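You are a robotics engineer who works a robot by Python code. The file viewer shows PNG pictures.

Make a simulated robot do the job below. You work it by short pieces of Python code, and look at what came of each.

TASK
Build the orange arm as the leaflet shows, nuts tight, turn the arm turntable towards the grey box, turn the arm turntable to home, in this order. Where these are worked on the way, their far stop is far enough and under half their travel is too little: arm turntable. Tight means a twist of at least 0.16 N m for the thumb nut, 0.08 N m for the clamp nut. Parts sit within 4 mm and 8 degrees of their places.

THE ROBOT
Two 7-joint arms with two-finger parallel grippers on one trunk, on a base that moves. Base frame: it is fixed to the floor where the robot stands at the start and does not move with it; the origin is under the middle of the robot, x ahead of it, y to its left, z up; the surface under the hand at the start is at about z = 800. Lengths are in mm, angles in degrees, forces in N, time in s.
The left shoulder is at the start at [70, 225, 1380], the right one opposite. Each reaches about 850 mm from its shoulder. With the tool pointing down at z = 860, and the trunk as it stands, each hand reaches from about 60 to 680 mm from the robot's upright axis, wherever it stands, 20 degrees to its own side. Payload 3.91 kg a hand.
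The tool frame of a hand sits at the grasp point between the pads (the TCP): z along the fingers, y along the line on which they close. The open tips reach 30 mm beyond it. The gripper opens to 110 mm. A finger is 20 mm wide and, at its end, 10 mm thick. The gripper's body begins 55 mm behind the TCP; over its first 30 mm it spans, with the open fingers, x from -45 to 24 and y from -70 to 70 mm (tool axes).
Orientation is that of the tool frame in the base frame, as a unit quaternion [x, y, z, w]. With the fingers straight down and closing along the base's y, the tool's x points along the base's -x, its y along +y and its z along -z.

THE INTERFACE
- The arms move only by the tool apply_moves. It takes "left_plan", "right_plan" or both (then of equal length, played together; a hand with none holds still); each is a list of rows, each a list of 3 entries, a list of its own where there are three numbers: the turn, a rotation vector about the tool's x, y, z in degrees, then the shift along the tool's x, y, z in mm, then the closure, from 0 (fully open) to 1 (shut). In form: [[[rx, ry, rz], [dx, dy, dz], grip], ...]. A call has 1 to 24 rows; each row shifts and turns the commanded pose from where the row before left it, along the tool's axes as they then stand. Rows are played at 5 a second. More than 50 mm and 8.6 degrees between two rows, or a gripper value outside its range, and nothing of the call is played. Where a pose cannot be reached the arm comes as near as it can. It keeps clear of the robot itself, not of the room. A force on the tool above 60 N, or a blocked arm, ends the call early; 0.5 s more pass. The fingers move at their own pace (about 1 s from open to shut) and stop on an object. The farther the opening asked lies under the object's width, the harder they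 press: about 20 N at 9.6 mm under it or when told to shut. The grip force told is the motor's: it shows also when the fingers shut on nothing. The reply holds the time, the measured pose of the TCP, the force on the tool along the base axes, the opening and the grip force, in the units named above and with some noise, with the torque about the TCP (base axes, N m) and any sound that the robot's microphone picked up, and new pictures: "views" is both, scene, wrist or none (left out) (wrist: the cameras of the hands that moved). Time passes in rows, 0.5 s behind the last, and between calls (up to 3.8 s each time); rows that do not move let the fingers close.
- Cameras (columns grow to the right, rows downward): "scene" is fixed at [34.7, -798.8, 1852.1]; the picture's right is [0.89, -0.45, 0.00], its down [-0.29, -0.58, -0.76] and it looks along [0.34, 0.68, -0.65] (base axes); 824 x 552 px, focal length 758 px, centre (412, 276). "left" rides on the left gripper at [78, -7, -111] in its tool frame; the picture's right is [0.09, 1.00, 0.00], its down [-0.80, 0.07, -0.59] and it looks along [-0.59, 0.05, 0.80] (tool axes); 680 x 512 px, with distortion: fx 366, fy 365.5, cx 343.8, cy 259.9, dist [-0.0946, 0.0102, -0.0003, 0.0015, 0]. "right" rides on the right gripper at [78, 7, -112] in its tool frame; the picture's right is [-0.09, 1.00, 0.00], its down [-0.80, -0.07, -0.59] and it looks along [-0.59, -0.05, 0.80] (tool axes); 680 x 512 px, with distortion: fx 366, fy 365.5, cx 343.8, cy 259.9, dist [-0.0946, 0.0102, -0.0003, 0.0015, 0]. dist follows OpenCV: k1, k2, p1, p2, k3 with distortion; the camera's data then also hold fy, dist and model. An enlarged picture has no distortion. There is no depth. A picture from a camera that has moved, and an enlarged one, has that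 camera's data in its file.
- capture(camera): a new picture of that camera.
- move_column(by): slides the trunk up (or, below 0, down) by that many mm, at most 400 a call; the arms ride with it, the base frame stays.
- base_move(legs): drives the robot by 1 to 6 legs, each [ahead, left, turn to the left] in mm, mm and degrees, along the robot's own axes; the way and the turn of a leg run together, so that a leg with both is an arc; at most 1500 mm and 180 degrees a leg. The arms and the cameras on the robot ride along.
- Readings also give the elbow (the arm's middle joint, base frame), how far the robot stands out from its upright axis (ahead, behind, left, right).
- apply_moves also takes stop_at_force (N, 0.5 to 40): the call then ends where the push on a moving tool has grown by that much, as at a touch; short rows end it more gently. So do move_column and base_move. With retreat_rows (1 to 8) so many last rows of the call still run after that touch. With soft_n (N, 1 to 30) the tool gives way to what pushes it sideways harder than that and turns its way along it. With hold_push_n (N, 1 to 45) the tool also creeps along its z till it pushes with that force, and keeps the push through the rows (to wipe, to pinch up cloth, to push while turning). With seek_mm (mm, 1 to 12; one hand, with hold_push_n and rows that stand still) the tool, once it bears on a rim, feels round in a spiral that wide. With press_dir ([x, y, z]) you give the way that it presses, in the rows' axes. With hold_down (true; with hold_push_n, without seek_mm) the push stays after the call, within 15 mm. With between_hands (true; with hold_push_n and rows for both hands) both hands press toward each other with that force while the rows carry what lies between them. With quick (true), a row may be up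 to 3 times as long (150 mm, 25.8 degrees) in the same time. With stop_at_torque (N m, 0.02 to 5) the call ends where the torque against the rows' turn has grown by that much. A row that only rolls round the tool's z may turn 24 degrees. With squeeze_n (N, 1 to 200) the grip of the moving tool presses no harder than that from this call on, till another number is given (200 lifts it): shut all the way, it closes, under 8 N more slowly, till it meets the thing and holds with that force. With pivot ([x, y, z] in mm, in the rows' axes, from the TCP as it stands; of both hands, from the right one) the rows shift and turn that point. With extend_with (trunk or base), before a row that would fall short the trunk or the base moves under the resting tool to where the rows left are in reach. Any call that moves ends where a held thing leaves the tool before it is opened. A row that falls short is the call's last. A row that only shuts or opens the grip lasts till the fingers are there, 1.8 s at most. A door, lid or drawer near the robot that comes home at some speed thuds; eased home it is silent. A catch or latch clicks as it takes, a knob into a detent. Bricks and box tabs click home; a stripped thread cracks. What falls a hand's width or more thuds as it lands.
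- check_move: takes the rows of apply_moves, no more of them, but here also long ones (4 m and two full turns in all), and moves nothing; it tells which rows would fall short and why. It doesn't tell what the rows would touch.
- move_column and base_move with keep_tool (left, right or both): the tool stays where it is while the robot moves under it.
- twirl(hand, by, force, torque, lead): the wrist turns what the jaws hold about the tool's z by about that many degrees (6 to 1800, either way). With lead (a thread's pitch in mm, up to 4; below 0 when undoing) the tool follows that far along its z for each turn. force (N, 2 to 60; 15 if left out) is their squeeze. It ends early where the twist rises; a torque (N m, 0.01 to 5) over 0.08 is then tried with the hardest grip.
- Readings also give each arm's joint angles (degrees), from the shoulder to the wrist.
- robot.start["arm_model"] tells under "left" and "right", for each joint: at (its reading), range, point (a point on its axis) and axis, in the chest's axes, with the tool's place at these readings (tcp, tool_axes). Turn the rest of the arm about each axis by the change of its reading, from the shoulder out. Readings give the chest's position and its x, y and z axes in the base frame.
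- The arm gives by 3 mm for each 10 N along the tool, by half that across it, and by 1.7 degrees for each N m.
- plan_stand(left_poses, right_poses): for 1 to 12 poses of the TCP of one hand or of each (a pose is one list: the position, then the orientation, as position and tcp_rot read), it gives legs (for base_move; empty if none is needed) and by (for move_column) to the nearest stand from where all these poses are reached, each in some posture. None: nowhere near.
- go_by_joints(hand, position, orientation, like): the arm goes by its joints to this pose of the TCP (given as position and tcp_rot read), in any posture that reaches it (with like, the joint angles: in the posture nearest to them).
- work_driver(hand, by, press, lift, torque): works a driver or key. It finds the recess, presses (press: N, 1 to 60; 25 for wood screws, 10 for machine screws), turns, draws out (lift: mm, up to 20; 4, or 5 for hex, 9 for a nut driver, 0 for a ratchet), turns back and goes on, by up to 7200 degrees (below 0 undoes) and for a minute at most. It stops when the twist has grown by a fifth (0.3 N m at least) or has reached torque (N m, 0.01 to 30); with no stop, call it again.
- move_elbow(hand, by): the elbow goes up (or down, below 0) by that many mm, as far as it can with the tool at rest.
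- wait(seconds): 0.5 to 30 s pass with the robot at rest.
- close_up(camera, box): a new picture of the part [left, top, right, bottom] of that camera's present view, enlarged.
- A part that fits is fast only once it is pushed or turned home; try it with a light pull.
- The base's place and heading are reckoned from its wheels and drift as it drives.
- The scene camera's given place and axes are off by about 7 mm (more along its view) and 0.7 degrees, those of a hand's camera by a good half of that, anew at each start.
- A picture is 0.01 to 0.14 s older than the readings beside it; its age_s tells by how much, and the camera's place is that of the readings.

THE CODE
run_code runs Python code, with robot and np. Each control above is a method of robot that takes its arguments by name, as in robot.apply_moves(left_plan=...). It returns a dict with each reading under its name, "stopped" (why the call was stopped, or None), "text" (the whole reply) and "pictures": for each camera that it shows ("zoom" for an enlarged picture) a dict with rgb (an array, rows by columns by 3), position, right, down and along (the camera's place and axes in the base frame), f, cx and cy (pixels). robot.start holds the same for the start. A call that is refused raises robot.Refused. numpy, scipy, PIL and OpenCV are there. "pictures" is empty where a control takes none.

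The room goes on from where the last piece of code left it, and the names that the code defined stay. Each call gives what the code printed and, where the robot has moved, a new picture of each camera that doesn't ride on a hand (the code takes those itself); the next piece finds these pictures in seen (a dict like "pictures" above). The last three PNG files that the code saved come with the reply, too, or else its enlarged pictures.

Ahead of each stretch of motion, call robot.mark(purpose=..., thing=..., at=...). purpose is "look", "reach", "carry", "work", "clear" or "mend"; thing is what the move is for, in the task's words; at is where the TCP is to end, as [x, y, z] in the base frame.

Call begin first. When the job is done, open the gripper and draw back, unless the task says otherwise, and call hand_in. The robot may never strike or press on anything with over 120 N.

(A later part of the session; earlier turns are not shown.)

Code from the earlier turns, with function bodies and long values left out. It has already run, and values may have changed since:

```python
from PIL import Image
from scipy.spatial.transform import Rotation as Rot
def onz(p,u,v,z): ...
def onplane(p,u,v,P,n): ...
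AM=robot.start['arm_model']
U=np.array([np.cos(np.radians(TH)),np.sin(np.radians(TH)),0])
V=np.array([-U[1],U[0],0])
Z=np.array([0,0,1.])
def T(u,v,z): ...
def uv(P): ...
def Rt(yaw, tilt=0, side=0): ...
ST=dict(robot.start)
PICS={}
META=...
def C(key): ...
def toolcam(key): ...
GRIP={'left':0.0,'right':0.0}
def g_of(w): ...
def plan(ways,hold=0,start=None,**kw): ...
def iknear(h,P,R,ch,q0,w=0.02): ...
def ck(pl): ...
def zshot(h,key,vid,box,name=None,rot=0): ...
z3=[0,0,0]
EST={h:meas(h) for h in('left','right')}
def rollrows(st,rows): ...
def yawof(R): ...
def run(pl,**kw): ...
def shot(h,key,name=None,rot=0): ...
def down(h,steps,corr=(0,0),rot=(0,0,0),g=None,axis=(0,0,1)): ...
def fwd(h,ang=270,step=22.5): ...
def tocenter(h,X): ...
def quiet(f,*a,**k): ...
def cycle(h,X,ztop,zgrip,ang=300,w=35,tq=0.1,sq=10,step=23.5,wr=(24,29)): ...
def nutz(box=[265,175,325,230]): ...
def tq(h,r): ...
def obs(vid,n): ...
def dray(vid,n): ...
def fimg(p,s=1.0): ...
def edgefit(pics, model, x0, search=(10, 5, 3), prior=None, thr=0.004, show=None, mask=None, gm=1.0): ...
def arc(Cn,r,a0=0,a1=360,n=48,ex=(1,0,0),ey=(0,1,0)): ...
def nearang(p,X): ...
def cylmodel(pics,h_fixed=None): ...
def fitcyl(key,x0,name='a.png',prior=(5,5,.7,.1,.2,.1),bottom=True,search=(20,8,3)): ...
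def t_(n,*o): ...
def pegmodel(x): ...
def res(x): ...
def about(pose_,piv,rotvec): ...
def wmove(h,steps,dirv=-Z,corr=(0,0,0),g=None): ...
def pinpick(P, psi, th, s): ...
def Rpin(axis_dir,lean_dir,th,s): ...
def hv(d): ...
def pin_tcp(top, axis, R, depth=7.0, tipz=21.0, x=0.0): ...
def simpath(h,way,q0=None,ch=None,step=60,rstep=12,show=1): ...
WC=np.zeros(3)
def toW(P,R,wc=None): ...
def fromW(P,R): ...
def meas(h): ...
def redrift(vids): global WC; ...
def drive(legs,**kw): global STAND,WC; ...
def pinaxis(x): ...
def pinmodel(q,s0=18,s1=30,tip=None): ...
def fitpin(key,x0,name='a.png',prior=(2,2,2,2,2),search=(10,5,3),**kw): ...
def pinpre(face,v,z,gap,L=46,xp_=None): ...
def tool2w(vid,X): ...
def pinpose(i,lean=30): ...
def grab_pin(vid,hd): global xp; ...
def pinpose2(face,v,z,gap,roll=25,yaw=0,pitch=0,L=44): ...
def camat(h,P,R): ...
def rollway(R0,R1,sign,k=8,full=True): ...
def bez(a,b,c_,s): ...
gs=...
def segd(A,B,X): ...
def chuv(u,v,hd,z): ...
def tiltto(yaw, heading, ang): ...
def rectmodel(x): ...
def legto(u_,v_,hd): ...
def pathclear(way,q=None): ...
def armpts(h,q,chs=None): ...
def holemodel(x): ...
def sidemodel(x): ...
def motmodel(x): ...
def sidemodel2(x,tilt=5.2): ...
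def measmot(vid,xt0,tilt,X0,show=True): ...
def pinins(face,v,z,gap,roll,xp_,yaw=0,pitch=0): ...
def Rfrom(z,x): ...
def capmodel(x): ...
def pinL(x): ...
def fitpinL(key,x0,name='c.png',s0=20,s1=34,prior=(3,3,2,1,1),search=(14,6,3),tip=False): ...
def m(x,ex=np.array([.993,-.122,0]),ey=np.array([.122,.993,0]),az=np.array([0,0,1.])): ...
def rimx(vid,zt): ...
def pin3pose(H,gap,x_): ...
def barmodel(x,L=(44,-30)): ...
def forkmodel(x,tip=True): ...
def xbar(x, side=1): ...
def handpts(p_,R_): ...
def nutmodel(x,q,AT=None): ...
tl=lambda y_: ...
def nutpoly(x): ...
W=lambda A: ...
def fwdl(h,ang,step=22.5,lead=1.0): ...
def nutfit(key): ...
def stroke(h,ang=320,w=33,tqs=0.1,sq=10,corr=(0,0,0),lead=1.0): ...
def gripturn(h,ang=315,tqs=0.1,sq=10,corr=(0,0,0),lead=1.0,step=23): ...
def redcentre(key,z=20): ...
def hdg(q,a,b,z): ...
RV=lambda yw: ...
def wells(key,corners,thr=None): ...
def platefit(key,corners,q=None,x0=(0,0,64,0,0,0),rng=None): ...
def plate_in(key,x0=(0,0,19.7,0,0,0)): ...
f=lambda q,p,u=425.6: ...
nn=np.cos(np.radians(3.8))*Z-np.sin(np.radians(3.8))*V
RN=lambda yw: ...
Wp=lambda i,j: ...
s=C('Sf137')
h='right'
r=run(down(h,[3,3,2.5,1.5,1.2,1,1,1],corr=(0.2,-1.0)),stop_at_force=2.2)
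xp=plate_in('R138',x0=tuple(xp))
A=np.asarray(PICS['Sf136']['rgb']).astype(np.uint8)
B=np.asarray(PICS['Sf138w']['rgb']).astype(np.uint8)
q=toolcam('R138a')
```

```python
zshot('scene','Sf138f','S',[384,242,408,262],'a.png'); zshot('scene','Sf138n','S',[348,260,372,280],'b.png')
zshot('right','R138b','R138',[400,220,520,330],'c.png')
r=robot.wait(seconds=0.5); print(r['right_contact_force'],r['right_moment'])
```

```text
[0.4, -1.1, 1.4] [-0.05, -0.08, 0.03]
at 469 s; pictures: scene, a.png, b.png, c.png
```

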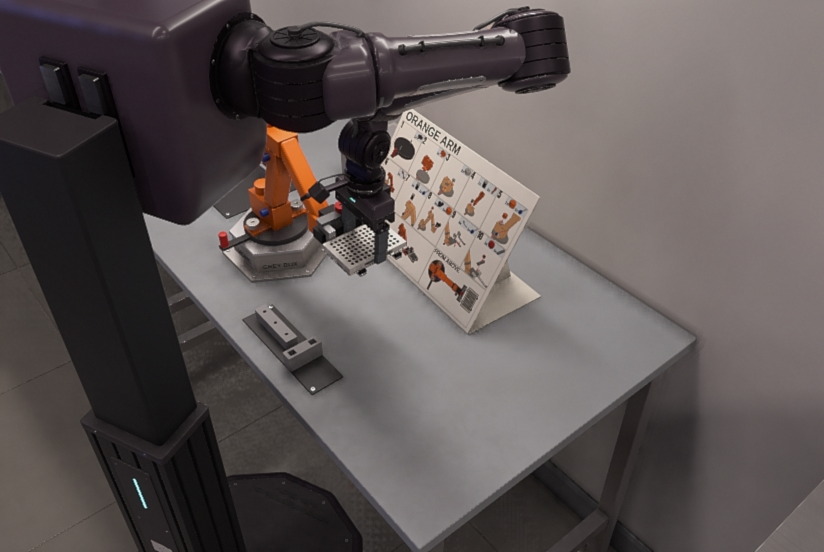

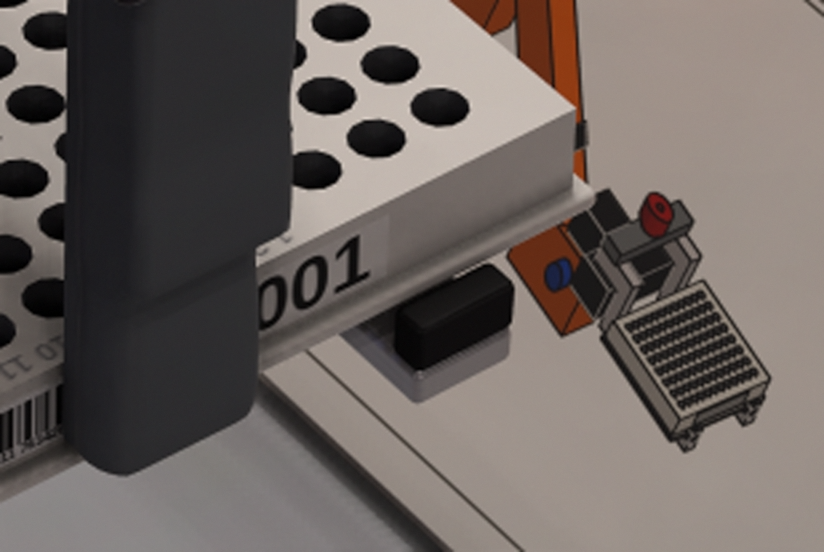

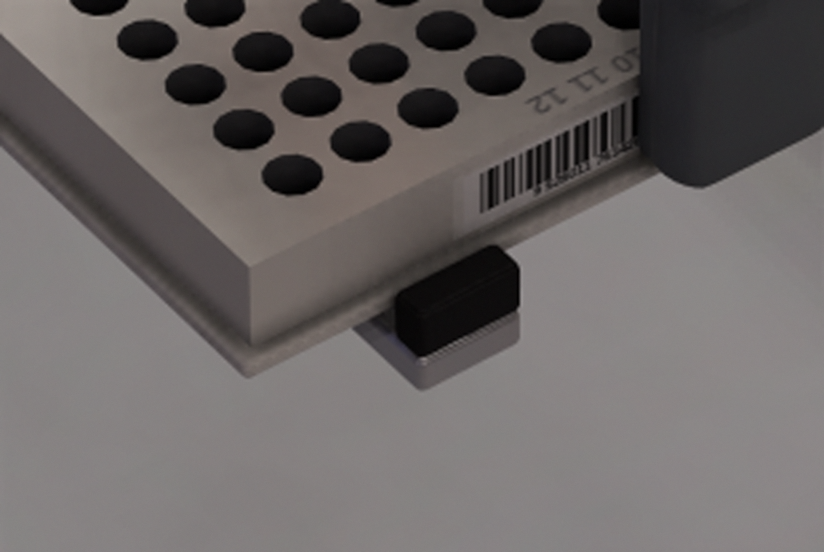

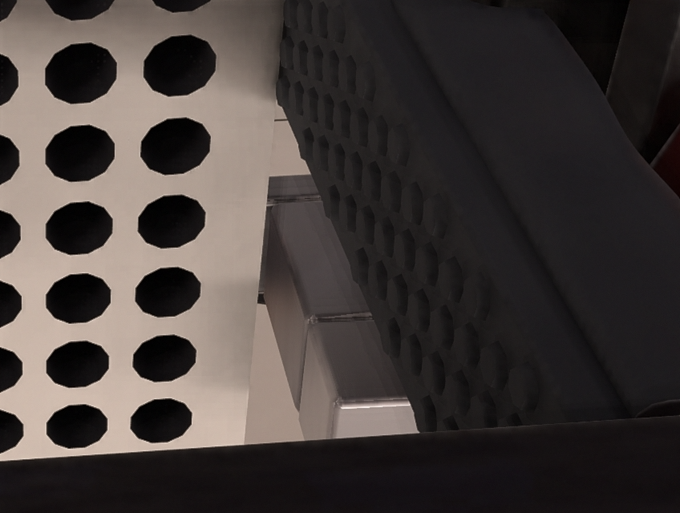

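```python
q=toolcam('R138b')
for nm,px in[('far junction',(269,203)),('far seam front',(310,321)),('far block top front',(336,401)),('prong bottom',(268,177)),('far junction outer',(259,296))]:
    print(nm,[onplane(q,*px,np.array([x,0,0]),[1,0,0]).round(1) for x in ((-33,-34) if 'outer' not in nm else (-47,-48))])
q=toolcam('R138')
print('near stop outer top corners',onz(q,432/2,260/2,29).round(1),onz(q,447/2,316/2,29).round(1))
print('crossbar front top',onz(q,1024/2,172/2,13).round(1),onz(q,1001/2,430/2,13).round(1),' bottom',onz(q,983/2,155/2,33).round(1),onz(q,962/2,420/2,33).round(1))
print('bar front top',onz(q,1112/2,232/2,-4).round(1),onz(q,1058/2,480/2,-4).round(1))
zshot('right','R138c','R138',[190,100,270,180],'c.png')
```

```text
far junction [array([-33. ,  44.4,  33.3]), array([-34. ,  44.7,  34.6])]
far seam front [array([-33. ,  43.9,  14. ]), array([-34. ,  44.3,  15.1])]
far block top front [array([-33. ,  43.5,   2.7]), array([-34. ,  43.8,   3.7])]
prong bottom [array([-33. ,  45.3,  38. ]), array([-34. ,  45.7,  39.3])]
far junction outer [array([-47. ,  44.5,  34.3]), array([-48. ,  44.9,  35.5])]
near stop outer top corners [ 43.  -48.6  29. ] [ 31.7 -48.7  29. ]
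crossbar front top [52.8 55.1 13. ] [ 4.9 58.3 13. ]  bottom [51.9 55.4 33. ] [-3.8 57.9 33. ]
bar front top [47.4 62.4 -4. ] [ 3.9 62.8 -4. ]
at 469 s; pictures: c.png
```

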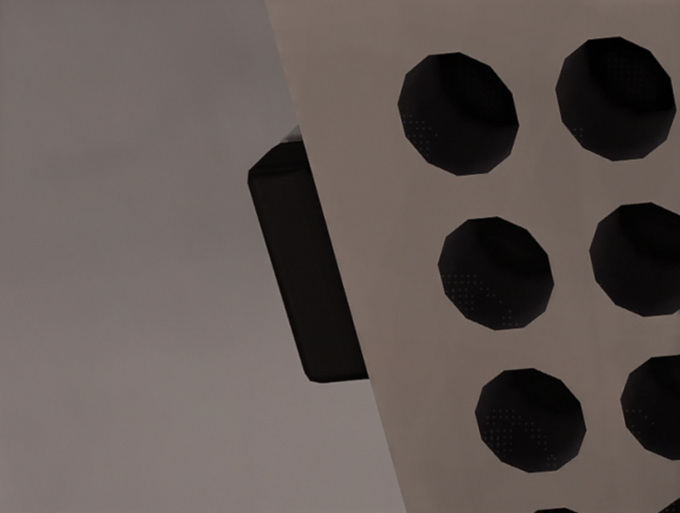

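```python
h='right'
robot.mark(purpose='mend',thing='well plate',at=EST[h][0].tolist())
r=run({'right_plan':[[[0,0,-1.2],[0,1.2,-2.5],1.0],[z3,z3,1.0],[z3,z3,1.0]]})
shot(h,'R139'); zshot('right','R139a','R139',[400,20,580,200]); zshot('right','R139b','R139',[400,220,520,330],'c.png')
zshot('scene','Sf139','S',[335,235,410,285],'sf.png'); zshot('scene','Sf139f','S',[384,242,408,262],'a.png')
```

```text
t=470.0 stopped=None
 right: uv=[ 471.6   88.4 1035.1] F=[-0.6, 0.2, 0.1] M=[-0.03, 0.01, -0.03] w=80.4 gf=13.7 q=[93.5, 45.5, -129.0, 127.4, -54.2, -19.6, -172.2] elbow=[ 563. -158. 1445.] 
 chest [ 125.  113. 1445.] ["right joints allow a turn about the tool's z of: [350.0, 0.0]", 'stops so far: 1, the hardest at 83 N']
  est right [ 472.1   92.4 1035. ] yaw 13.0 z [-0.017, 0.062, -0.998]
at 470 s; pictures: scene, c.png, sf.png, a.png
```

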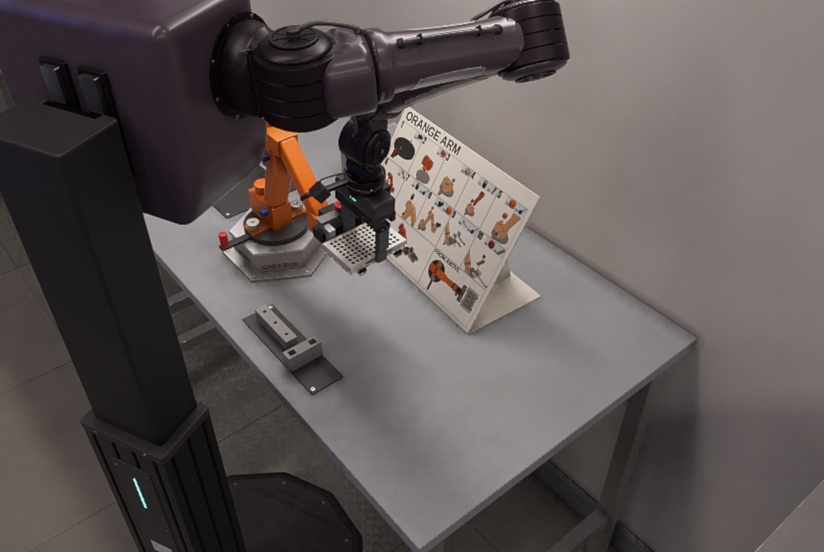

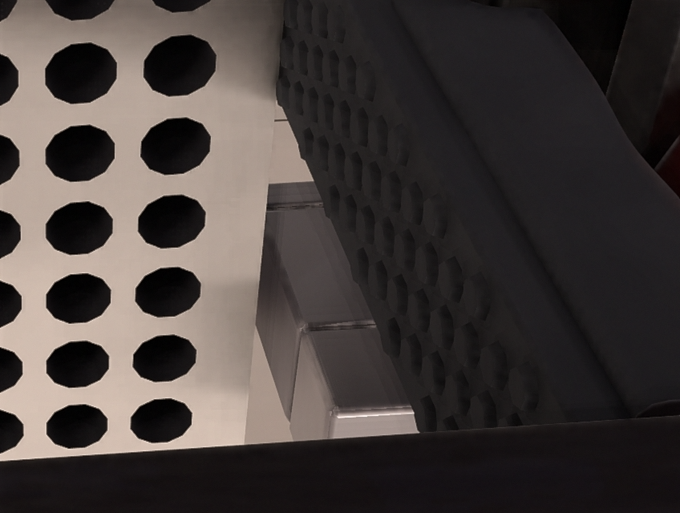

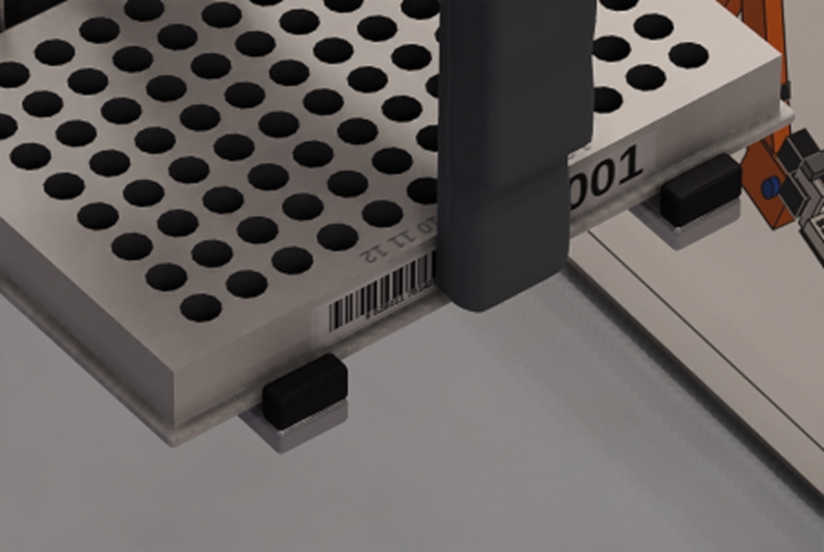

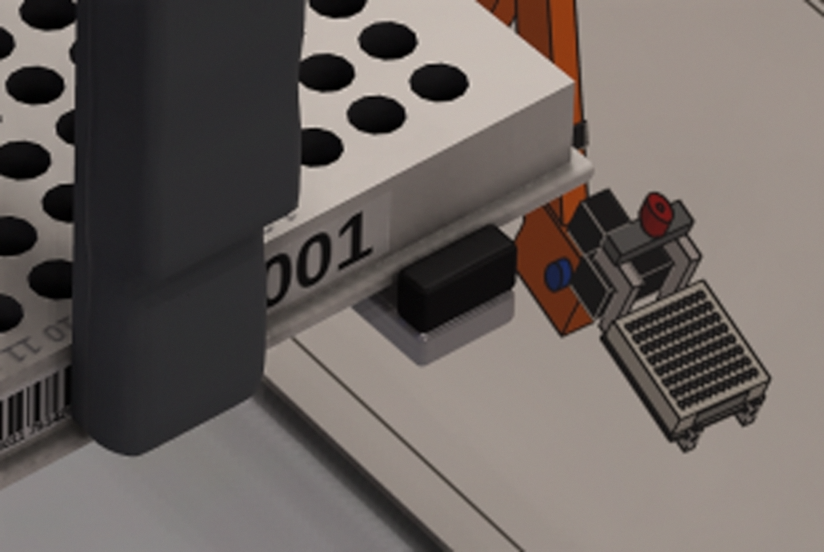

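```python
h='right'
robot.mark(purpose='carry',thing='well plate',at=(EST[h][0]-2.5*Z).tolist())
r=run(down(h,[1.5,1.0,0,0],corr=(0,0.3)),stop_at_force=2.5)
if r['stopped']: EST[h]=meas(h)
shot(h,'R140'); zshot('right','R140a','R140',[400,20,580,200],'b.png'); zshot('right','R140b','R140',[400,220,520,330],'c.png')
zshot('scene','Sf140','S',[335,235,410,285],'sf.png')
```

```text
t=470.9 stopped=None
 right: uv=[ 471.8   89.8 1032.2] F=[-0.2, -0.1, -0.2] M=[0.05, 0.0, 0.0] w=80.4 gf=13.3 q=[93.0, 45.3, -129.0, 126.9, -53.9, -19.8, -172.5] elbow=[ 564. -158. 1440.] 
 chest [ 125.  113. 1445.] ["right joints allow a turn about the tool's z of: [350.0, 0.0]", 'stops so far: 1, the hardest at 83 N']
  est right [ 472.4   92.8 1032.4] yaw 13.0 z [-0.018, 0.062, -0.998]
at 471 s; pictures: scene, b.png, c.png, sf.png
```

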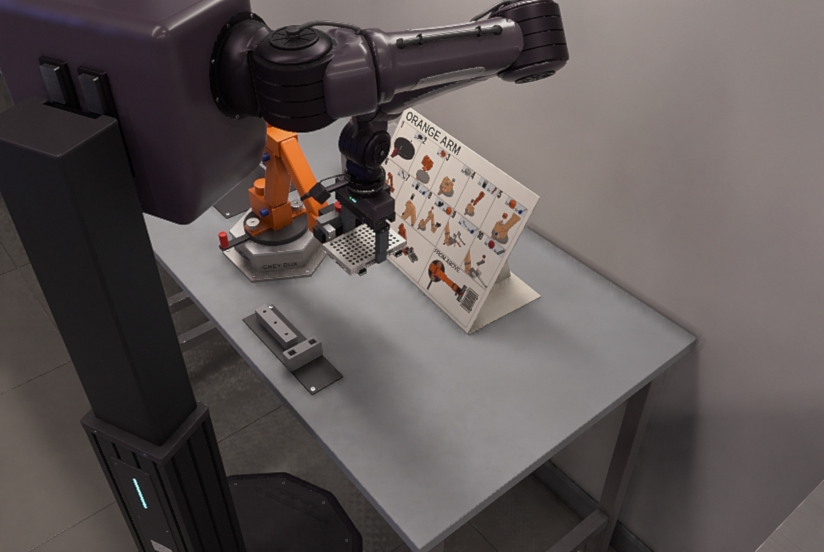

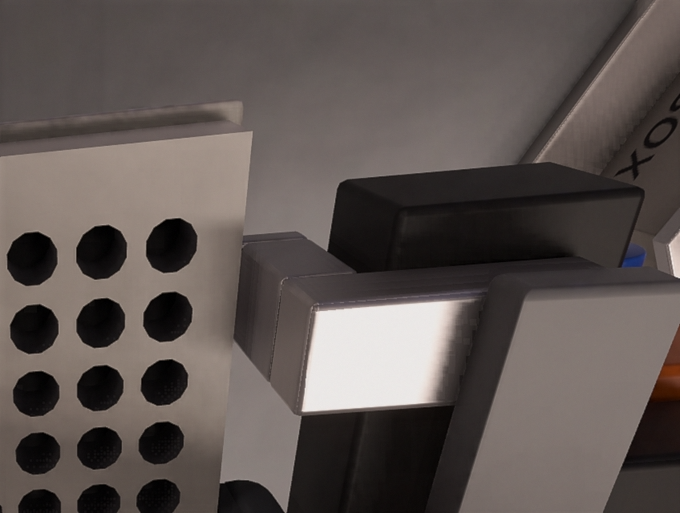

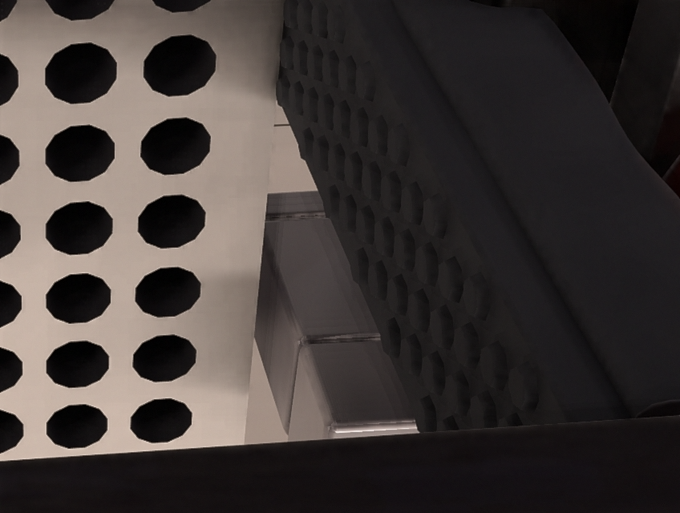

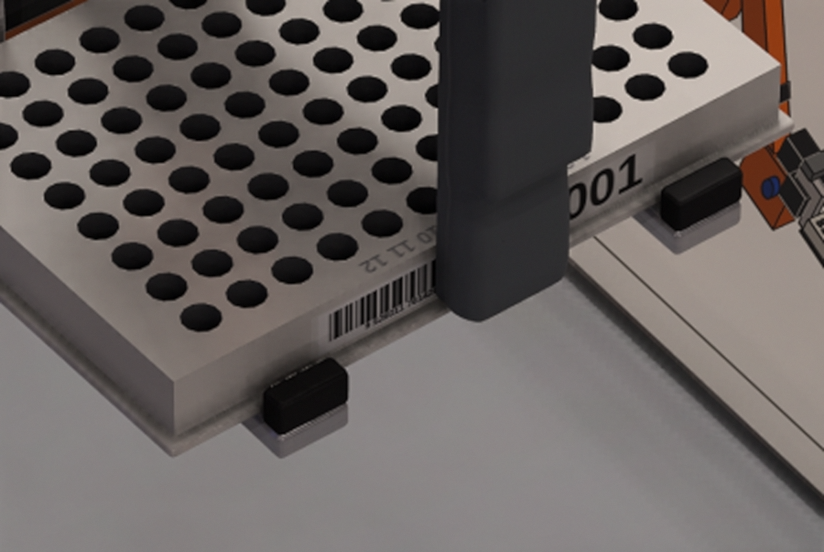

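```python
def leafR(alpha,side=1,yawb=4.0,lean=30.1):
    e=np.sin(np.radians(yawb))*U+np.cos(np.radians(yawb))*V; f=np.cross(e,Z)  # f: horizontal, away from the robot
    d=-(np.sin(np.radians(lean))*f+np.cos(np.radians(lean))*Z); a=np.radians(alpha)
    z=np.cos(a)*d+np.sin(a)*e; x=side*(np.cos(a)*e-np.sin(a)*d); y=np.cross(z,x)
    return Rot.from_matrix(np.c_[x,y,z])
print(yawof(leafR(0)), leafR(0).apply([0,0,1])@U)
q0=np.array(ST['right_joint angles'],float)
for name,(su,sv) in [('C',(120,112)),('M',(181,140)),('B',(242,168))]:
    chs=chuv(su,sv,24.3,1445)
    for side in(1,-1):
        for al in(0,20,35):
            out=[]
            q=np.array([85,60,-120,70,-50,10,-120 if side==1 else 60.])
            for Pq in(T(765,160,1053),T(795,-100,1075)):
                e,q,pts=iknear('right',Pq,leafR(al,side),chs,q); out.append((round(e),q.round(0).astype(int).tolist()))
            print(name,side,al,out)
```

```text
-82.00000000000001 -0.5002890822095786
C 1 0 [(37, [84, 7, -146, 27, -59, 68, -118]), (40, [85, 29, -146, 25, -79, 60, -158])]
C 1 20 [(0, [82, 14, -144, 27, -30, 77, -97]), (26, [84, 36, -146, 27, -58, 78, -142])]
C 1 35 [(0, [79, 26, -123, 35, -37, 66, -107]), (0, [76, 41, -142, 20, -20, 93, -111])]
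C -1 0 [(37, [84, 7, -146, 27, -59, 68, 62]), (40, [85, 29, -146, 25, -79, 60, 22])]
C -1 20 [(0, [82, 14, -144, 27, -30, 77, 83]), (26, [84, 36, -146, 27, -58, 78, 38])]
C -1 35 [(0, [79, 26, -123, 35, -37, 66, 73]), (0, [76, 41, -142, 20, -21, 93, 69])]
M 1 0 [(2, [85, 8, -146, 33, -70, 68, -126]), (10, [88, 34, -146, 35, -83, 58, -161])]
M 1 20 [(0, [85, 30, -121, 52, -59, 52, -118]), (3, [86, 41, -146, 34, -73, 75, -158])]
M 1 35 [(0, [78, 43, -108, 61, -49, 47, -115]), (0, [89, 53, -143, 45, -47, 79, -136])]
M -1 0 [(2, [85, 8, -146, 33, -70, 68, 54]), (10, [88, 34, -146, 35, -83, 58, 19])]
M -1 20 [(0, [85, 30, -121, 52, -59, 52, 62]), (3, [86, 41, -146, 34, -73, 75, 22])]
M -1 35 [(0, [78, 43, -108, 61, -49, 47, 65]), (0, [89, 53, -143, 45, -47, 79, 44])]
B 1 0 [(0, [88, 28, -123, 63, -74, 41, -120]), (0, [97, 50, -142, 60, -79, 44, -152])]
B 1 20 [(0, [83, 46, -112, 75, -59, 37, -114]), (0, [95, 60, -137, 59, -74, 55, -154])]
B 1 35 [(0, [77, 56, -108, 82, -44, 39, -110]), (0, [93, 66, -137, 60, -62, 66, -149])]
B -1 0 [(0, [88, 28, -123, 63, -74, 41, 60]), (0, [97, 50, -141, 60, -80, 44, 28])]
B -1 20 [(0, [83, 46, -112, 75, -59, 37, 66]), (0, [94, 60, -136, 58, -74, 55, 26])]
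B -1 35 [(0, [77, 56, -108, 82, -44, 39, 70]), (0, [93, 66, -137, 60, -62, 66, 31])]
at 471 s; pictures: none, as the robot has not moved
```

```python
TT=T(470,421.3,0)
def knob(th,z=905,r=123.5): return TT+hv(180+th)*r+Z*z
q0l=np.array(ST['left_joint angles'],float)
for name,(su,sv),cz in [('C',(120,112),1345),('C',(120,112),1295),('B',(242,168),1445),('B',(242,168),1365)]:
    chs=chuv(su,sv,24.3,cz); print(name,cz)
    for al in(20,30,40):
        out=[]; q=np.array([85,60,-120,70,-50,10,-120.])
        for Pq in(T(765,160,1053),T(790,-100,1075)):
            e,q,pts=iknear('right',Pq,leafR(al,1),chs,q); out.append((round(e),q.round(0).astype(int).tolist()))
        print('  R',al,out)
    q=q0l.copy()
    for th in(0,45,90,110):
        e,q,pts=iknear('left',knob(th),Rt(-78+th),chs,q)
        top=np.array([TT+hv(270+th)*26+Z*1145,TT+hv(270+th)*26+Z*1100,TT+hv(90+th)*45+Z*1000])
        print('  L',th,round(e),q.round(0).astype(int).tolist(),'elbow',uv(pts[3]).round(0),'j6',uv(pts[5]).round(0),'fore-top',np.round(segd(pts[3],pts[5],top),0))
```

```text
C 1345
  R 20 [(0, [97, 19, -142, 41, -47, 76, -106]), (31, [100, 40, -146, 36, -83, 72, -159])]
  R 30 [(0, [94, 28, -126, 46, -52, 66, -110]), (23, [100, 44, -146, 38, -71, 80, -150])]
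  R 40 [(0, [88, 37, -111, 52, -52, 58, -112]), (8, [98, 48, -146, 38, -53, 90, -135])]
  L 0 0 [88, 45, -127, 117, -55, -17, 42] elbow [ 207.  616. 1328.] j6 [ 347.  421. 1095.] fore-top 126.0
  L 45 0 [79, 30, -115, 112, -64, -19, 100] elbow [ 273.  571. 1289.] j6 [ 383.  334. 1095.] fore-top 125.0
  L 90 0 [75, 17, -106, 92, -70, -15, 140] elbow [ 316.  519. 1265.] j6 [ 470.  298. 1095.] fore-top 92.0
  L 110 0 [74, 13, -102, 81, -72, -13, 153] elbow [ 327.  503. 1260.] j6 [ 512.  305. 1095.] fore-top 73.0
C 1295
  R 20 [(0, [104, 20, -143, 45, -50, 78, -106]), (38, [110, 44, -146, 45, -83, 68, -154])]
  R 30 [(0, [100, 29, -127, 49, -57, 68, -111]), (30, [108, 45, -146, 42, -82, 77, -156])]
  R 40 [(0, [94, 39, -110, 55, -57, 58, -111]), (19, [107, 50, -146, 43, -68, 85, -144])]
  L 0 0 [95, 48, -125, 123, -62, -13, 46] elbow [ 194.  622. 1304.] j6 [ 347.  421. 1095.] fore-top 126.0
  L 45 0 [87, 31, -114, 118, -68, -14, 106] elbow [ 274.  576. 1277.] j6 [ 383.  334. 1095.] fore-top 125.0
  L 90 0 [84, 18, -107, 98, -72, -9, 146] elbow [ 322.  526. 1258.] j6 [ 470.  298. 1095.] fore-top 89.0
  L 110 0 [83, 14, -105, 88, -73, -6, 159] elbow [ 333.  511. 1254.] j6 [ 512.  305. 1095.] fore-top 70.0
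B 1445
  R 20 [(0, [83, 46, -112, 75, -59, 37, -114]), (0, [95, 61, -135, 60, -74, 53, -154])]
  R 30 [(0, [79, 53, -109, 80, -50, 38, -112]), (0, [94, 65, -135, 60, -68, 61, -152])]
  R 40 [(0, [75, 59, -107, 83, -38, 40, -109]), (0, [92, 69, -136, 62, -57, 68, -146])]
  L 0 0 [68, 44, -136, 117, -35, -39, 35] elbow [ 316.  661. 1348.] j6 [ 347.  421. 1095.] fore-top 126.0
  L 45 0 [53, 31, -116, 111, -55, -45, 93] elbow [ 342.  610. 1280.] j6 [ 383.  334. 1095.] fore-top 115.0
  L 90 0 [47, 21, -99, 96, -67, -42, 135] elbow [ 364.  562. 1248.] j6 [ 470.  298. 1095.] fore-top 70.0
  L 110 0 [46, 18, -93, 88, -69, -41, 149] elbow [ 369.  551. 1242.] j6 [ 512.  305. 1095.] fore-top 49.0
B 1365
  R 20 [(0, [93, 50, -110, 83, -67, 39, -111]), (1, [114, 63, -146, 67, -83, 54, -155])]
  R 30 [(0, [89, 58, -107, 88, -57, 39, -108]), (0, [112, 68, -142, 66, -82, 59, -157])]
  R 40 [(0, [85, 65, -106, 92, -46, 40, -105]), (0, [109, 73, -138, 65, -79, 65, -157])]
  L 0 0 [78, 50, -134, 131, -50, -38, 46] elbow [ 298.  679. 1310.] j6 [ 347.  421. 1095.] fore-top 126.0
  L 45 0 [67, 29, -118, 125, -67, -39, 114] elbow [ 382.  615. 1252.] j6 [ 383.  334. 1095.] fore-top 106.0
  L 90 0 [65, 18, -107, 110, -74, -31, 156] elbow [ 417.  573. 1238.] j6 [ 470.  298. 1095.] fore-top 50.0
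  L 110 0 [64, 18, -102, 102, -75, -29, 169] elbow [ 418.  570. 1234.] j6 [ 512.  305. 1095.] fore-top 27.0
at 471 s; pictures: none, as the robot has not moved
```

```python
def levR(th,tilt=30):
    rad=hv(180+th); t=np.radians(tilt); z=-(np.cos(t)*Z+np.sin(t)*rad); x=-np.cos(t)*rad+np.sin(t)*Z
    return Rot.from_matrix(np.c_[x,np.cross(z,x),z])
for name,(su,sv,hd),cz in [('C',(120,112,24.3),1445),('B',(242,168,24.3),1445),('D',(217,89,33.7),1445),('E',(225,100,24.3),1445),('F',(215,60,24.3),1445),('G',(200,70,35),1445)]:
    chs=chuv(su,sv,hd,cz); print(name,cz)
    for al in(25,):
        out=[]; q=np.array([85,60,-120,70,-50,10,-120.])
        for Pq in(T(765,160,1053),T(790,-100,1075)):
            e,q,pts=iknear('right',Pq,leafR(al,1),chs,q); out.append((round(e),q.round(0).astype(int).tolist()))
        print('  R',al,out)
    q=q0l.copy(); q[6]=-30
    for th in(0,45,90,110):
        e,q,pts=iknear('left',knob(th,900),levR(th),chs,q)
        top=np.array([TT+hv(270+th)*26+Z*1145,TT+hv(270+th)*26+Z*1100,TT+hv(90+th)*45+Z*1000])
        print('  L',th,round(e),q.round(0).astype(int).tolist(),'elbow',uv(pts[3]).round(0),'j6',uv(pts[5]).round(0),'fore-top',np.round(segd(pts[3],pts[5],top),0))
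print(AM['left']['range'])
```

```text
C 1445
  R 25 [(0, [82, 18, -137, 30, -33, 73, -101]), (17, [82, 38, -146, 26, -50, 84, -136])]
  L 0 0 [67, 50, -142, 108, 13, -37, -90] elbow [ 161.  617. 1352.] j6 [ 252.  421. 1065.] fore-top 223.0
  L 45 0 [28, 35, -96, 102, 10, -76, -76] elbow [ 133.  535. 1221.] j6 [ 316.  267. 1065.] fore-top 221.0
  L 90 0 [22, 6, -73, 72, 18, -95, -66] elbow [ 192.  401. 1170.] j6 [ 470.  203. 1065.] fore-top 187.0
  L 110 0 [26, -7, -62, 52, 21, -95, -59] elbow [ 237.  350. 1185.] j6 [ 545.  216. 1065.] fore-top 176.0
B 1445
  R 25 [(0, [81, 50, -110, 78, -55, 38, -113]), (0, [94, 63, -135, 60, -71, 57, -153])]
  L 0 0 [45, 55, -143, 114, 44, -41, -118] elbow [ 221.  663. 1307.] j6 [ 252.  421. 1065.] fore-top 223.0
  L 45 0 [39, 22, -138, 105, 61, -88, -88] elbow [ 320.  558. 1217.] j6 [ 316.  267. 1065.] fore-top 171.0
  L 90 0 [25, 8, -105, 81, 64, -107, -81] elbow [ 313.  467. 1172.] j6 [ 470.  203. 1065.] fore-top 135.0
  L 110 0 [22, 1, -90, 69, 62, -109, -76] elbow [ 320.  431. 1168.] j6 [ 545.  216. 1065.] fore-top 121.0
D 1445
  R 25 [(0, [80, 52, -108, 75, -52, 37, -107]), (0, [89, 74, -122, 67, -72, 49, -146])]
  L 0 0 [62, 58, -141, 110, 18, -30, -108] elbow [ 130.  594. 1353.] j6 [ 252.  421. 1065.] fore-top 223.0
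  L 45 0 [37, 39, -118, 108, 29, -73, -85] elbow [ 167.  532. 1245.] j6 [ 316.  267. 1065.] fore-top 218.0
  L 90 0 [22, 13, -89, 84, 36, -96, -77] elbow [ 213.  413. 1171.] j6 [ 470.  203. 1065.] fore-top 181.0
  L 110 0 [21, 2, -77, 68, 38, -100, -72] elbow [ 249.  366. 1168.] j6 [ 545.  216. 1065.] fore-top 166.0
E 1445
  R 25 [(0, [80, 38, -108, 67, -55, 39, -110]), (0, [91, 59, -127, 62, -68, 54, -143])]
  L 0 0 [53, 65, -142, 113, 31, -31, -112] elbow [ 178.  613. 1351.] j6 [ 252.  421. 1065.] fore-top 223.0
  L 45 0 [35, 40, -125, 109, 49, -76, -91] elbow [ 238.  546. 1243.] j6 [ 316.  267. 1065.] fore-top 203.0
  L 90 0 [22, 18, -93, 87, 55, -100, -83] elbow [ 263.  440. 1176.] j6 [ 470.  203. 1065.] fore-top 164.0
  L 110 0 [21, 8, -80, 73, 56, -105, -79] elbow [ 284.  398. 1168.] j6 [ 545.  216. 1065.] fore-top 148.0
F 1445
  R 25 [(0, [80, 30, -108, 59, -55, 41, -109]), (0, [90, 55, -125, 62, -66, 53, -138])]
  L 0 0 [57, 69, -141, 110, 24, -25, -109] elbow [ 155.  578. 1369.] j6 [ 252.  421. 1065.] fore-top 223.0
  L 45 0 [35, 48, -118, 111, 34, -71, -83] elbow [ 201.  529. 1267.] j6 [ 316.  267. 1065.] fore-top 213.0
  L 90 0 [18, 23, -83, 90, 42, -96, -78] elbow [ 225.  418. 1178.] j6 [ 470.  203. 1065.] fore-top 180.0
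  L 110 0 [19, 13, -71, 76, 43, -101, -74] elbow [ 257.  374. 1167.] j6 [ 545.  216. 1065.] fore-top 163.0
G 1445
  R 25 [(0, [80, 49, -108, 70, -52, 39, -108]), (0, [89, 71, -123, 64, -71, 51, -144])]
  L 0 0 [65, 56, -140, 108, 13, -27, -104] elbow [ 115.  576. 1358.] j6 [ 252.  421. 1065.] fore-top 223.0
  L 45 0 [37, 40, -111, 107, 16, -70, -80] elbow [ 136.  516. 1249.] j6 [ 316.  267. 1065.] fore-top 221.0
  L 90 0 [21, 13, -83, 82, 25, -94, -72] elbow [ 190.  393. 1171.] j6 [ 470.  203. 1065.] fore-top 190.0
  L 110 0 [22, 1, -72, 66, 27, -97, -67] elbow [ 233.  346. 1171.] j6 [ 545.  216. 1065.] fore-top 174.0
[[-66.0, 170.0], [-23.0, 147.0], [-147.0, 147.0], [2.0, 144.0], [-84.0, 84.0], [-115.0, 115.0], [-172.0, 172.0]]
at 471 s; pictures: none, as the robot has not moved
```

```python
def levR(th,tilt=30,out=False):
    rad=hv(180+th); t=np.radians(tilt); z=-(np.cos(t)*Z+np.sin(t)*rad); x=-np.cos(t)*rad+np.sin(t)*Z
    if out: x=-x
    return Rot.from_matrix(np.c_[x,np.cross(z,x),z])
for name,(su,sv,hd),cz in [('D',(217,89,33.7),1445),('F',(215,60,24.3),1445)]:
    chs=chuv(su,sv,hd,cz); print(name,cz)
    for nm,Rf,j7 in[('upright radial',lambda th:Rt(-78+th),50),('lean20 out',lambda th:levR(th,20,True),90),('lean20 out, 2/3',lambda th:levR(th*2/3,20,True),90),('lean25 out, 1/2',lambda th:levR(th/2,25,True),90)]:
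        q=q0l.copy(); q[6]=j7; print(' ',nm)
        for th in(0,25,45,70,90,110):
            e,q,pts=iknear('left',knob(th,900),Rf(th),chs,q)
            top=np.array([TT+hv(270+th)*26+Z*1145,TT+hv(270+th)*26+Z*1100,TT+hv(90+th)*45+Z*1000])
            hp=np.array(handpts(knob(th,900),Rf(th))); side=((hp-TT)@hv(180+th)).min()
            if th in(0,45,90,110): print('   ',th,round(e),q.round(0).astype(int).tolist(),'elbow',uv(pts[3]).round(0),'fore-top',np.round(segd(pts[3],pts[5],top),0),'hand-side',side.round(0))
```

```text
D 1445
  upright radial
    0 0 [74, 42, -134, 106, -38, -25, 23] elbow [ 226.  589. 1369.] fore-top 126.0 hand-side 52.0
    45 0 [61, 32, -117, 104, -52, -33, 77] elbow [ 256.  555. 1310.] fore-top 126.0 hand-side 51.0
    90 0 [53, 19, -101, 87, -63, -33, 120] elbow [ 295.  505. 1271.] fore-top 99.0 hand-side 52.0
    110 0 [52, 15, -95, 78, -66, -32, 134] elbow [ 309.  487. 1264.] fore-top 82.0 hand-side 51.0
  lean20 out
    0 0 [64, 58, -134, 112, -4, -33, 83] elbow [ 136.  596. 1358.] fore-top 191.0 hand-side 99.0
    45 0 [31, 43, -96, 110, -20, -68, 124] elbow [ 140.  534. 1247.] fore-top 191.0 hand-side 99.0
    90 0 [11, 17, -65, 90, -11, -90, 130] elbow [ 164.  403. 1161.] fore-top 177.0 hand-side 99.0
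    110 0 [13, 6, -57, 79, -5, -94, 136] elbow [ 205.  367. 1156.] fore-top 159.0 hand-side 99.0
  lean20 out, 2/3
    0 0 [64, 58, -134, 112, -4, -33, 83] elbow [ 136.  596. 1358.] fore-top 191.0 hand-side 99.0
    45 0 [42, 44, -110, 111, -16, -61, 115] elbow [ 164.  555. 1273.] fore-top 192.0 hand-side 94.0
    90 0 [18, 24, -73, 95, -26, -79, 124] elbow [ 168.  448. 1180.] fore-top 174.0 hand-side 84.0
    110 0 [17, 15, -65, 86, -23, -84, 125] elbow [ 194.  413. 1167.] fore-top 155.0 hand-side 78.0
  lean25 out, 1/2
    0 0 [61, 59, -134, 111, 6, -32, 76] elbow [ 123.  594. 1354.] fore-top 207.0 hand-side 102.0
    45 0 [44, 45, -119, 112, 6, -59, 94] elbow [ 161.  559. 1279.] fore-top 207.0 hand-side 92.0
    90 0 [25, 29, -88, 99, -4, -74, 102] elbow [ 174.  479. 1199.] fore-top 175.0 hand-side 74.0
    110 0 [22, 21, -79, 90, -5, -78, 103] elbow [ 191.  446. 1181.] fore-top 154.0 hand-side 65.0
F 1445
  upright radial
    0 0 [74, 56, -136, 109, -33, -25, 18] elbow [ 236.  578. 1384.] fore-top 126.0 hand-side 52.0
    45 0 [61, 46, -119, 108, -46, -33, 75] elbow [ 273.  551. 1331.] fore-top 125.0 hand-side 51.0
    90 0 [55, 33, -103, 95, -58, -31, 122] elbow [ 316.  510. 1292.] fore-top 94.0 hand-side 52.0
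    110 0 [53, 29, -97, 86, -62, -29, 137] elbow [ 328.  496. 1283.] fore-top 76.0 hand-side 51.0
  lean20 out
    0 0 [62, 69, -136, 113, 3, -29, 80] elbow [ 159.  580. 1378.] fore-top 191.0 hand-side 99.0
    45 0 [34, 53, -101, 113, -16, -65, 130] elbow [ 185.  541. 1282.] fore-top 189.0 hand-side 99.0
    90 0 [4, 24, -53, 97, -15, -89, 134] elbow [ 166.  401. 1168.] fore-top 177.0 hand-side 99.0
    110 0 [7, 14, -46, 86, -9, -94, 138] elbow [ 203.  363. 1155.] fore-top 160.0 hand-side 99.0
  lean20 out, 2/3
    0 0 [62, 69, -136, 113, 3, -29, 80] elbow [ 159.  580. 1378.] fore-top 191.0 hand-side 99.0
    45 0 [44, 54, -115, 114, -7, -58, 116] elbow [ 202.  553. 1304.] fore-top 190.0 hand-side 94.0
    90 0 [14, 34, -65, 100, -32, -77, 133] elbow [ 185.  456. 1196.] fore-top 174.0 hand-side 84.0
    110 0 [11, 24, -54, 92, -31, -82, 133] elbow [ 201.  414. 1174.] fore-top 156.0 hand-side 78.0
  lean25 out, 1/2
    0 0 [58, 70, -136, 112, 13, -27, 74] elbow [ 151.  579. 1374.] fore-top 207.0 hand-side 102.0
    45 0 [43, 55, -122, 114, 15, -56, 94] elbow [ 197.  553. 1304.] fore-top 205.0 hand-side 92.0
    90 0 [21, 39, -83, 104, -6, -73, 109] elbow [ 195.  487. 1220.] fore-top 174.0 hand-side 74.0
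    110 0 [17, 31, -70, 96, -8, -77, 109] elbow [ 202.  452. 1194.] fore-top 155.0 hand-side 65.0
at 471 s; pictures: none, as the robot has not moved
```

```python
zshot('scene','Sw141','S',[0,0,824,552]) if False else None
PICS['Sw141']=robot.capture(camera='scene')['pictures']['scene']; META['Sw141']=('scene',0,'S'); s=C('Sw141')
for z in(150,250,330):
    pts=np.array([uv(onz(s,*p,z)) for p in[(230,478),(283,473),(322,485),(352,508),(362,535)]]); print(z,pts[:,:2].round(0).tolist(),np.linalg.norm(pts[:,:2]-[120,112],axis=1).round(0))
print('near right table corner',uv(onz(s,417,549,800)).round(0),'far right',uv(onz(s,697,337,800)).round(0))
print('far leg top',uv(onplane(s,640,400,T(0,-290,0),V)).round(0))
print('wall foot',uv(onz(s,552,470,0)).round(0),uv(onz(s,660,545,0)).round(0))
Image.fromarray(np.asarray(PICS['Sw141']['rgb']).astype(np.uint8)[380:,200:700]).resize((1250,430)).save('a.png')
```

```text
150 [[231.0, 422.0], [347.0, 347.0], [406.0, 251.0], [426.0, 147.0], [401.0, 70.0]] [329. 327. 318. 308. 284.]
250 [[209.0, 351.0], [318.0, 281.0], [374.0, 191.0], [393.0, 92.0], [370.0, 20.0]] [255. 260. 266. 274. 266.]
330 [[192.0, 294.0], [296.0, 227.0], [348.0, 142.0], [367.0, 49.0], [345.0, -20.0]] [196. 210. 230. 255. 260.]
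near right table corner [ 246. -326.  800.] far right [ 949. -327.  800.]
far leg top [ 872. -290.  637.]
wall foot [994. -35.   0.] [1042. -377.    0.]
at 471 s; pictures: a.png
```

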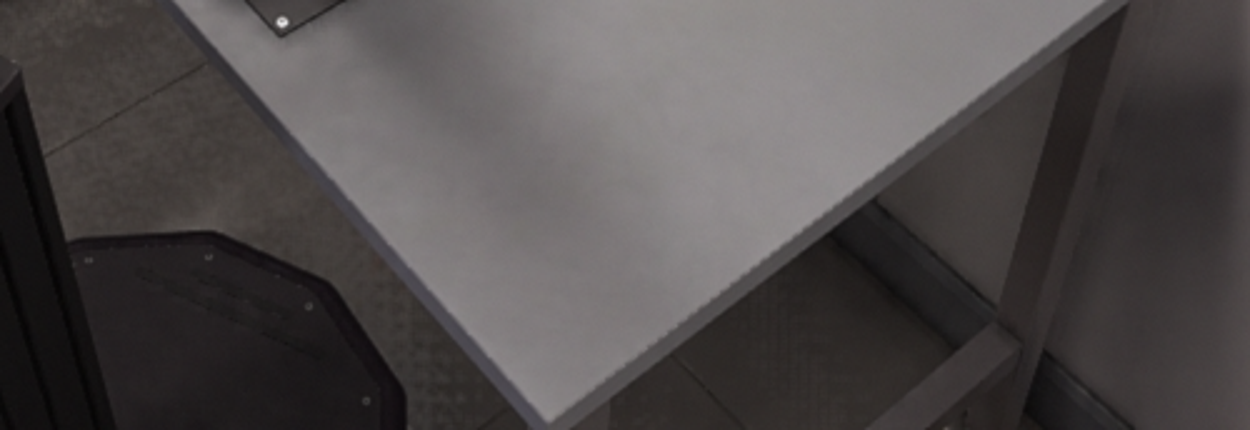

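```python
h='right'
SN=(220,105,28.0); leg=legto(*SN); print(leg)
ALP=25; RLF=leafR(ALP,1); GRL=T(765,160,1053)
HOVL=GRL-RLF.apply([0,0,50])+Z*45
# the same hover as seen from the present stand
x,y,hh=ST['robot x, y, heading']; c0,_=toW(np.array([x,y,0.]),Rot.identity()); dth=12+SN[2]-(hh+WC[2]); Qd=Rot.from_euler('z',-dth,degrees=True)
Ppre=c0+Qd.apply(HOVL-T(SN[0],SN[1],0)); Rpre=Qd*RLF; print(uv(HOVL),uv(Ppre),dth)
P,R=EST[h]; up=-R.apply([0,0,1])
wayR=[(P+up*17-R.apply([0,0.5,0]),R,g_of(85.5)),(P+up*45-V*16,Rot.from_euler('z',-3,degrees=True)*R,g_of(80)),(T(560,95,1125),Rt(-35),g_of(55)),(Ppre,Rpre,g_of(40))]
LEAN=15
def levP(th,back=0,r=128,z=905): return knob(th,z,r)-levR(th,LEAN,True).apply([0,0,back])
wayL=[(levP(0,75),levR(0,LEAN,True),g_of(45))]
GRIP[h]=g_of(85.5)
pl=plan({'right':wayR,'left':wayL},rad=14,step=26,rstep=7.5)
GRIP[h]=1.0
for i in range(len(pl['right_plan'])):
    p_,R_=rollrows(EST[h],pl['right_plan'][:i+1]); hp=np.array(handpts(p_,R_)); pl_,Rl_=rollrows(EST['left'],pl['left_plan'][:i+1]); hl=np.array(handpts(pl_,Rl_))
    print(i,uv(p_).round(1),round(yawof(R_)),round(110*(1-pl['right_plan'][i][2])),'leaf',np.min(np.linalg.norm(hp[:,None]-np.array(gs)[None],axis=2)).round(0),'| L',uv(pl_).round(0),'umax',max(uv(x)[0] for x in hl).round(0))
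ok=ck(pl)
```

```text
[85, -52, 3.4]
[ 786.2   137.34 1137.2 ] [ 688.25  112.26 1137.2 ] 3.4046081093919867
0 [ 472.5   90.7 1045.5] 13 86 leaf 223.0 | L [ 318.  405. 1060.] umax 390.0
1 [ 472.6   80.2 1067.2] 11 82 leaf 234.0 | L [ 318.  406. 1055.] umax 392.0
2 [ 479.7   75.6 1081.1] 6 78 leaf 236.0 | L [ 318.  407. 1050.] umax 392.0
3 [ 493.4   78.9 1088.6] -1 74 leaf 224.0 | L [ 319.  408. 1045.] umax 392.0
4 [ 507.1   82.2 1096.1] -8 70 leaf 213.0 | L [ 319.  409. 1041.] umax 391.0
5 [ 520.8   85.5 1103.6] -15 66 leaf 203.0 | L [ 319.  410. 1036.] umax 390.0
6 [ 534.6   88.9 1111.1] -22 62 leaf 192.0 | L [ 320.  411. 1031.] umax 388.0
7 [ 548.3   92.2 1118.6] -29 58 leaf 182.0 | L [ 320.  412. 1027.] umax 385.0
8 [ 561.9   95.1 1124.7] -36 55 leaf 172.0 | L [ 320.  413. 1022.] umax 382.0
9 [ 575.3   97.1 1126.5] -41 53 leaf 162.0 | L [ 320.  413. 1017.] umax 378.0
10 [ 588.7   98.9 1127.7] -47 52 leaf 150.0 | L [ 321.  414. 1012.] umax 374.0
11 [ 602.   100.7 1129. ] -52 50 leaf 136.0 | L [ 321.  415. 1008.] umax 370.0
12 [ 615.4  102.5 1130.3] -58 49 leaf 122.0 | L [ 321.  416. 1003.] umax 365.0
13 [ 628.8  104.3 1131.5] -63 47 leaf 110.0 | L [321. 417. 998.] umax 360.0
14 [ 642.1  106.1 1132.8] -68 45 leaf 100.0 | L [322. 418. 994.] umax 359.0
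15 [ 655.5  107.9 1134.1] -73 44 leaf 91.0 | L [322. 419. 989.] umax 358.0
16 [ 668.9  109.7 1135.4] -78 42 leaf 82.0 | L [322. 420. 984.] umax 356.0
17 [ 682.2  111.5 1136.6] -83 41 leaf 76.0 | L [322. 421. 980.] umax 354.0
18 [ 688.3  112.3 1137.2] -85 40 leaf 73.0 | L [323. 421. 977.] umax 353.0
19 every row is in reach
at 471 s; pictures: scene
```

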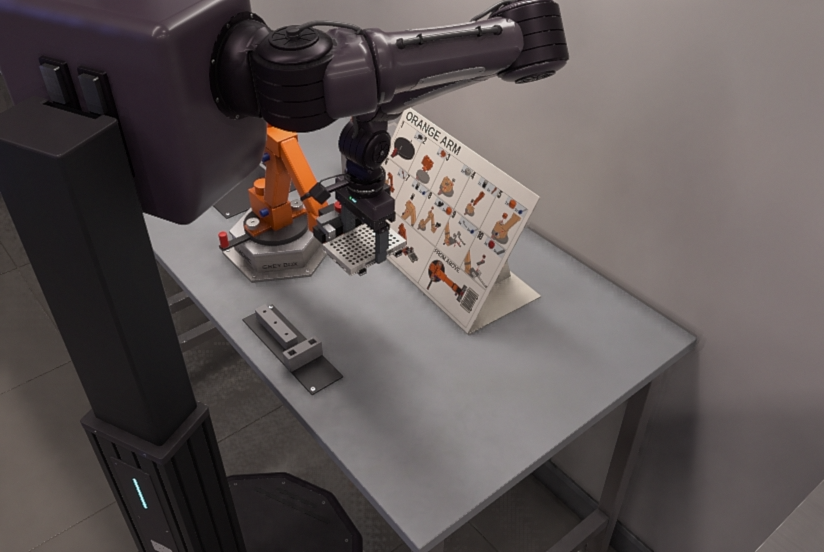

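```python
h='right'
robot.mark(purpose='clear',thing='well plate',at=Ppre.tolist())
g=g_of(85.5)
r=run({'right_plan':[[z3,z3,g],[z3,[0,-0.3,-7],g],[z3,[0,-0.3,-11],g]]},squeeze_n=200)
shot(h,'R141','r141.png'); xq=plate_in('R141',x0=(-0.5,-0.5,38,0,0,0))
zshot('scene','Sf141','S',[305,195,415,285],'sf.png')
```

```text
t=472.6 stopped=None
 right: uv=[ 471.1   86.5 1049.6] F=[-0.1, -0.6, 0.1] M=[0.0, -0.01, 0.0] w=85.5 gf=0.1 q=[95.5, 46.9, -128.1, 129.5, -56.2, -18.3, -171.1] elbow=[ 563. -167. 1452.] 
 chest [ 124.  113. 1445.] ["right joints allow a turn about the tool's z of: [350.0, 0.0]", 'stops so far: 1, the hardest at 83 N']
  est right [ 472.5   90.9 1050.2] yaw 13.0 z [-0.018, 0.062, -0.998]
plate [-0.19  0.79 37.09 -0.79 -0.24  0.48] 80 0.05
at 473 s; pictures: scene, r141.png, sf.png
```

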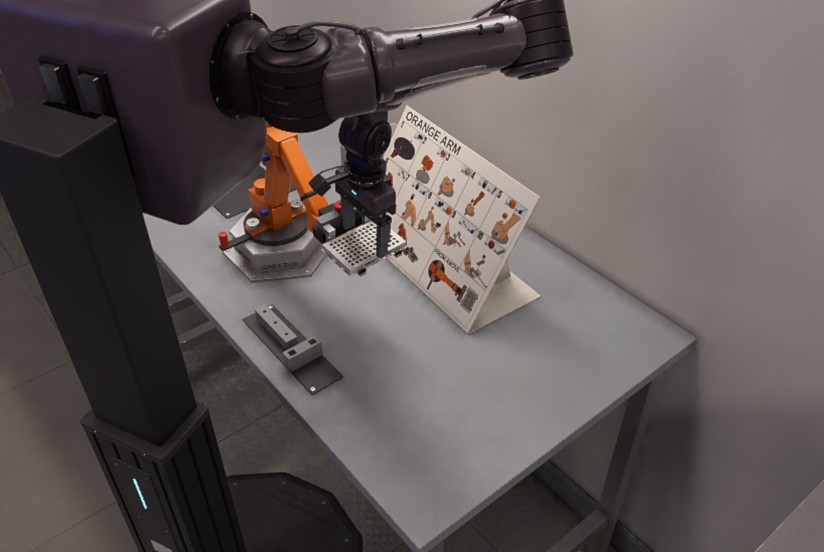

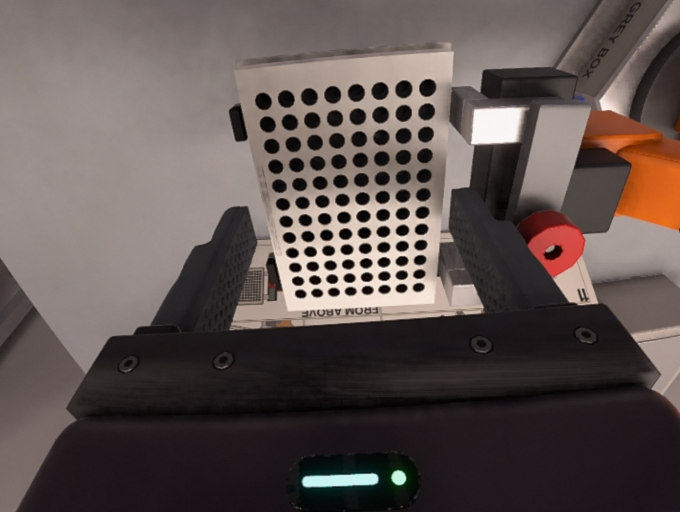

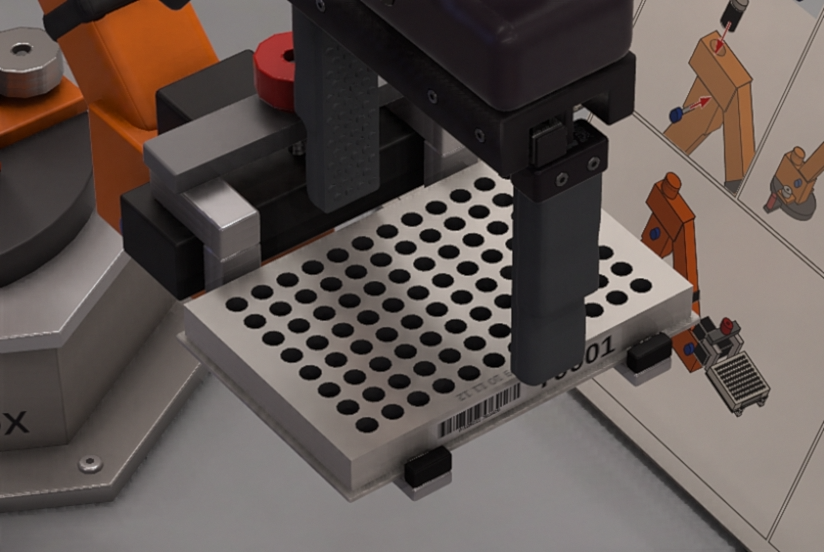

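```python
h='right'
P,R=EST[h]; up=-R.apply([0,0,1])
wayR=[(P+up*26-V*16,Rot.from_euler('z',-3,degrees=True)*R,g_of(80)),(T(560,95,1125),Rt(-35),g_of(55)),(Ppre,Rpre,g_of(40))]
pl=plan({'right':wayR,'left':wayL},rad=25,step=28,rstep=8)
robot.mark(purpose='reach',thing='leaflet',at=GRL.tolist())
if ck(pl): r=run(pl)
shot('right','R142','r142.png'); shot('left','L142','l142.png')
```

```text
17 every row is in reach
t=477.7 stopped=None
 right: uv=[ 685.5  109.1 1138.5] F=[-0.2, 0.1, 0.4] M=[0.01, 0.02, 0.0] w=40.2 gf=0.1 q=[91.9, 51.9, -109.0, 78.6, -62.9, 41.8, -110.0] elbow=[ 554. -189. 1446.]
 left: uv=[323.2 420.6 977.5] F=[0.2, 0.0, 0.5] M=[0.03, 0.0, 0.0] w=45.3 gf=0.1 q=[72.5, 62.9, -124.4, 124.7, -31.7, -38.8, 106.7] elbow=[ 113.  637. 1390.] 
 chest [ 126.  113. 1443.] ["left joints allow a turn about the tool's z of: [290.0, -70.0]", "right joints allow a turn about the tool's z of: [290.0, -80.0]", 'stops so far: 1, the hardest at 83 N']
  est right [ 687.7  112.8 1137.7] yaw -85.4 z [-0.488, 0.385, -0.784]
  est left [322.7 422.  977.5] yaw 11.9 z [0.255, 0.053, -0.965]
at 478 s; pictures: scene, r142.png, l142.png
```

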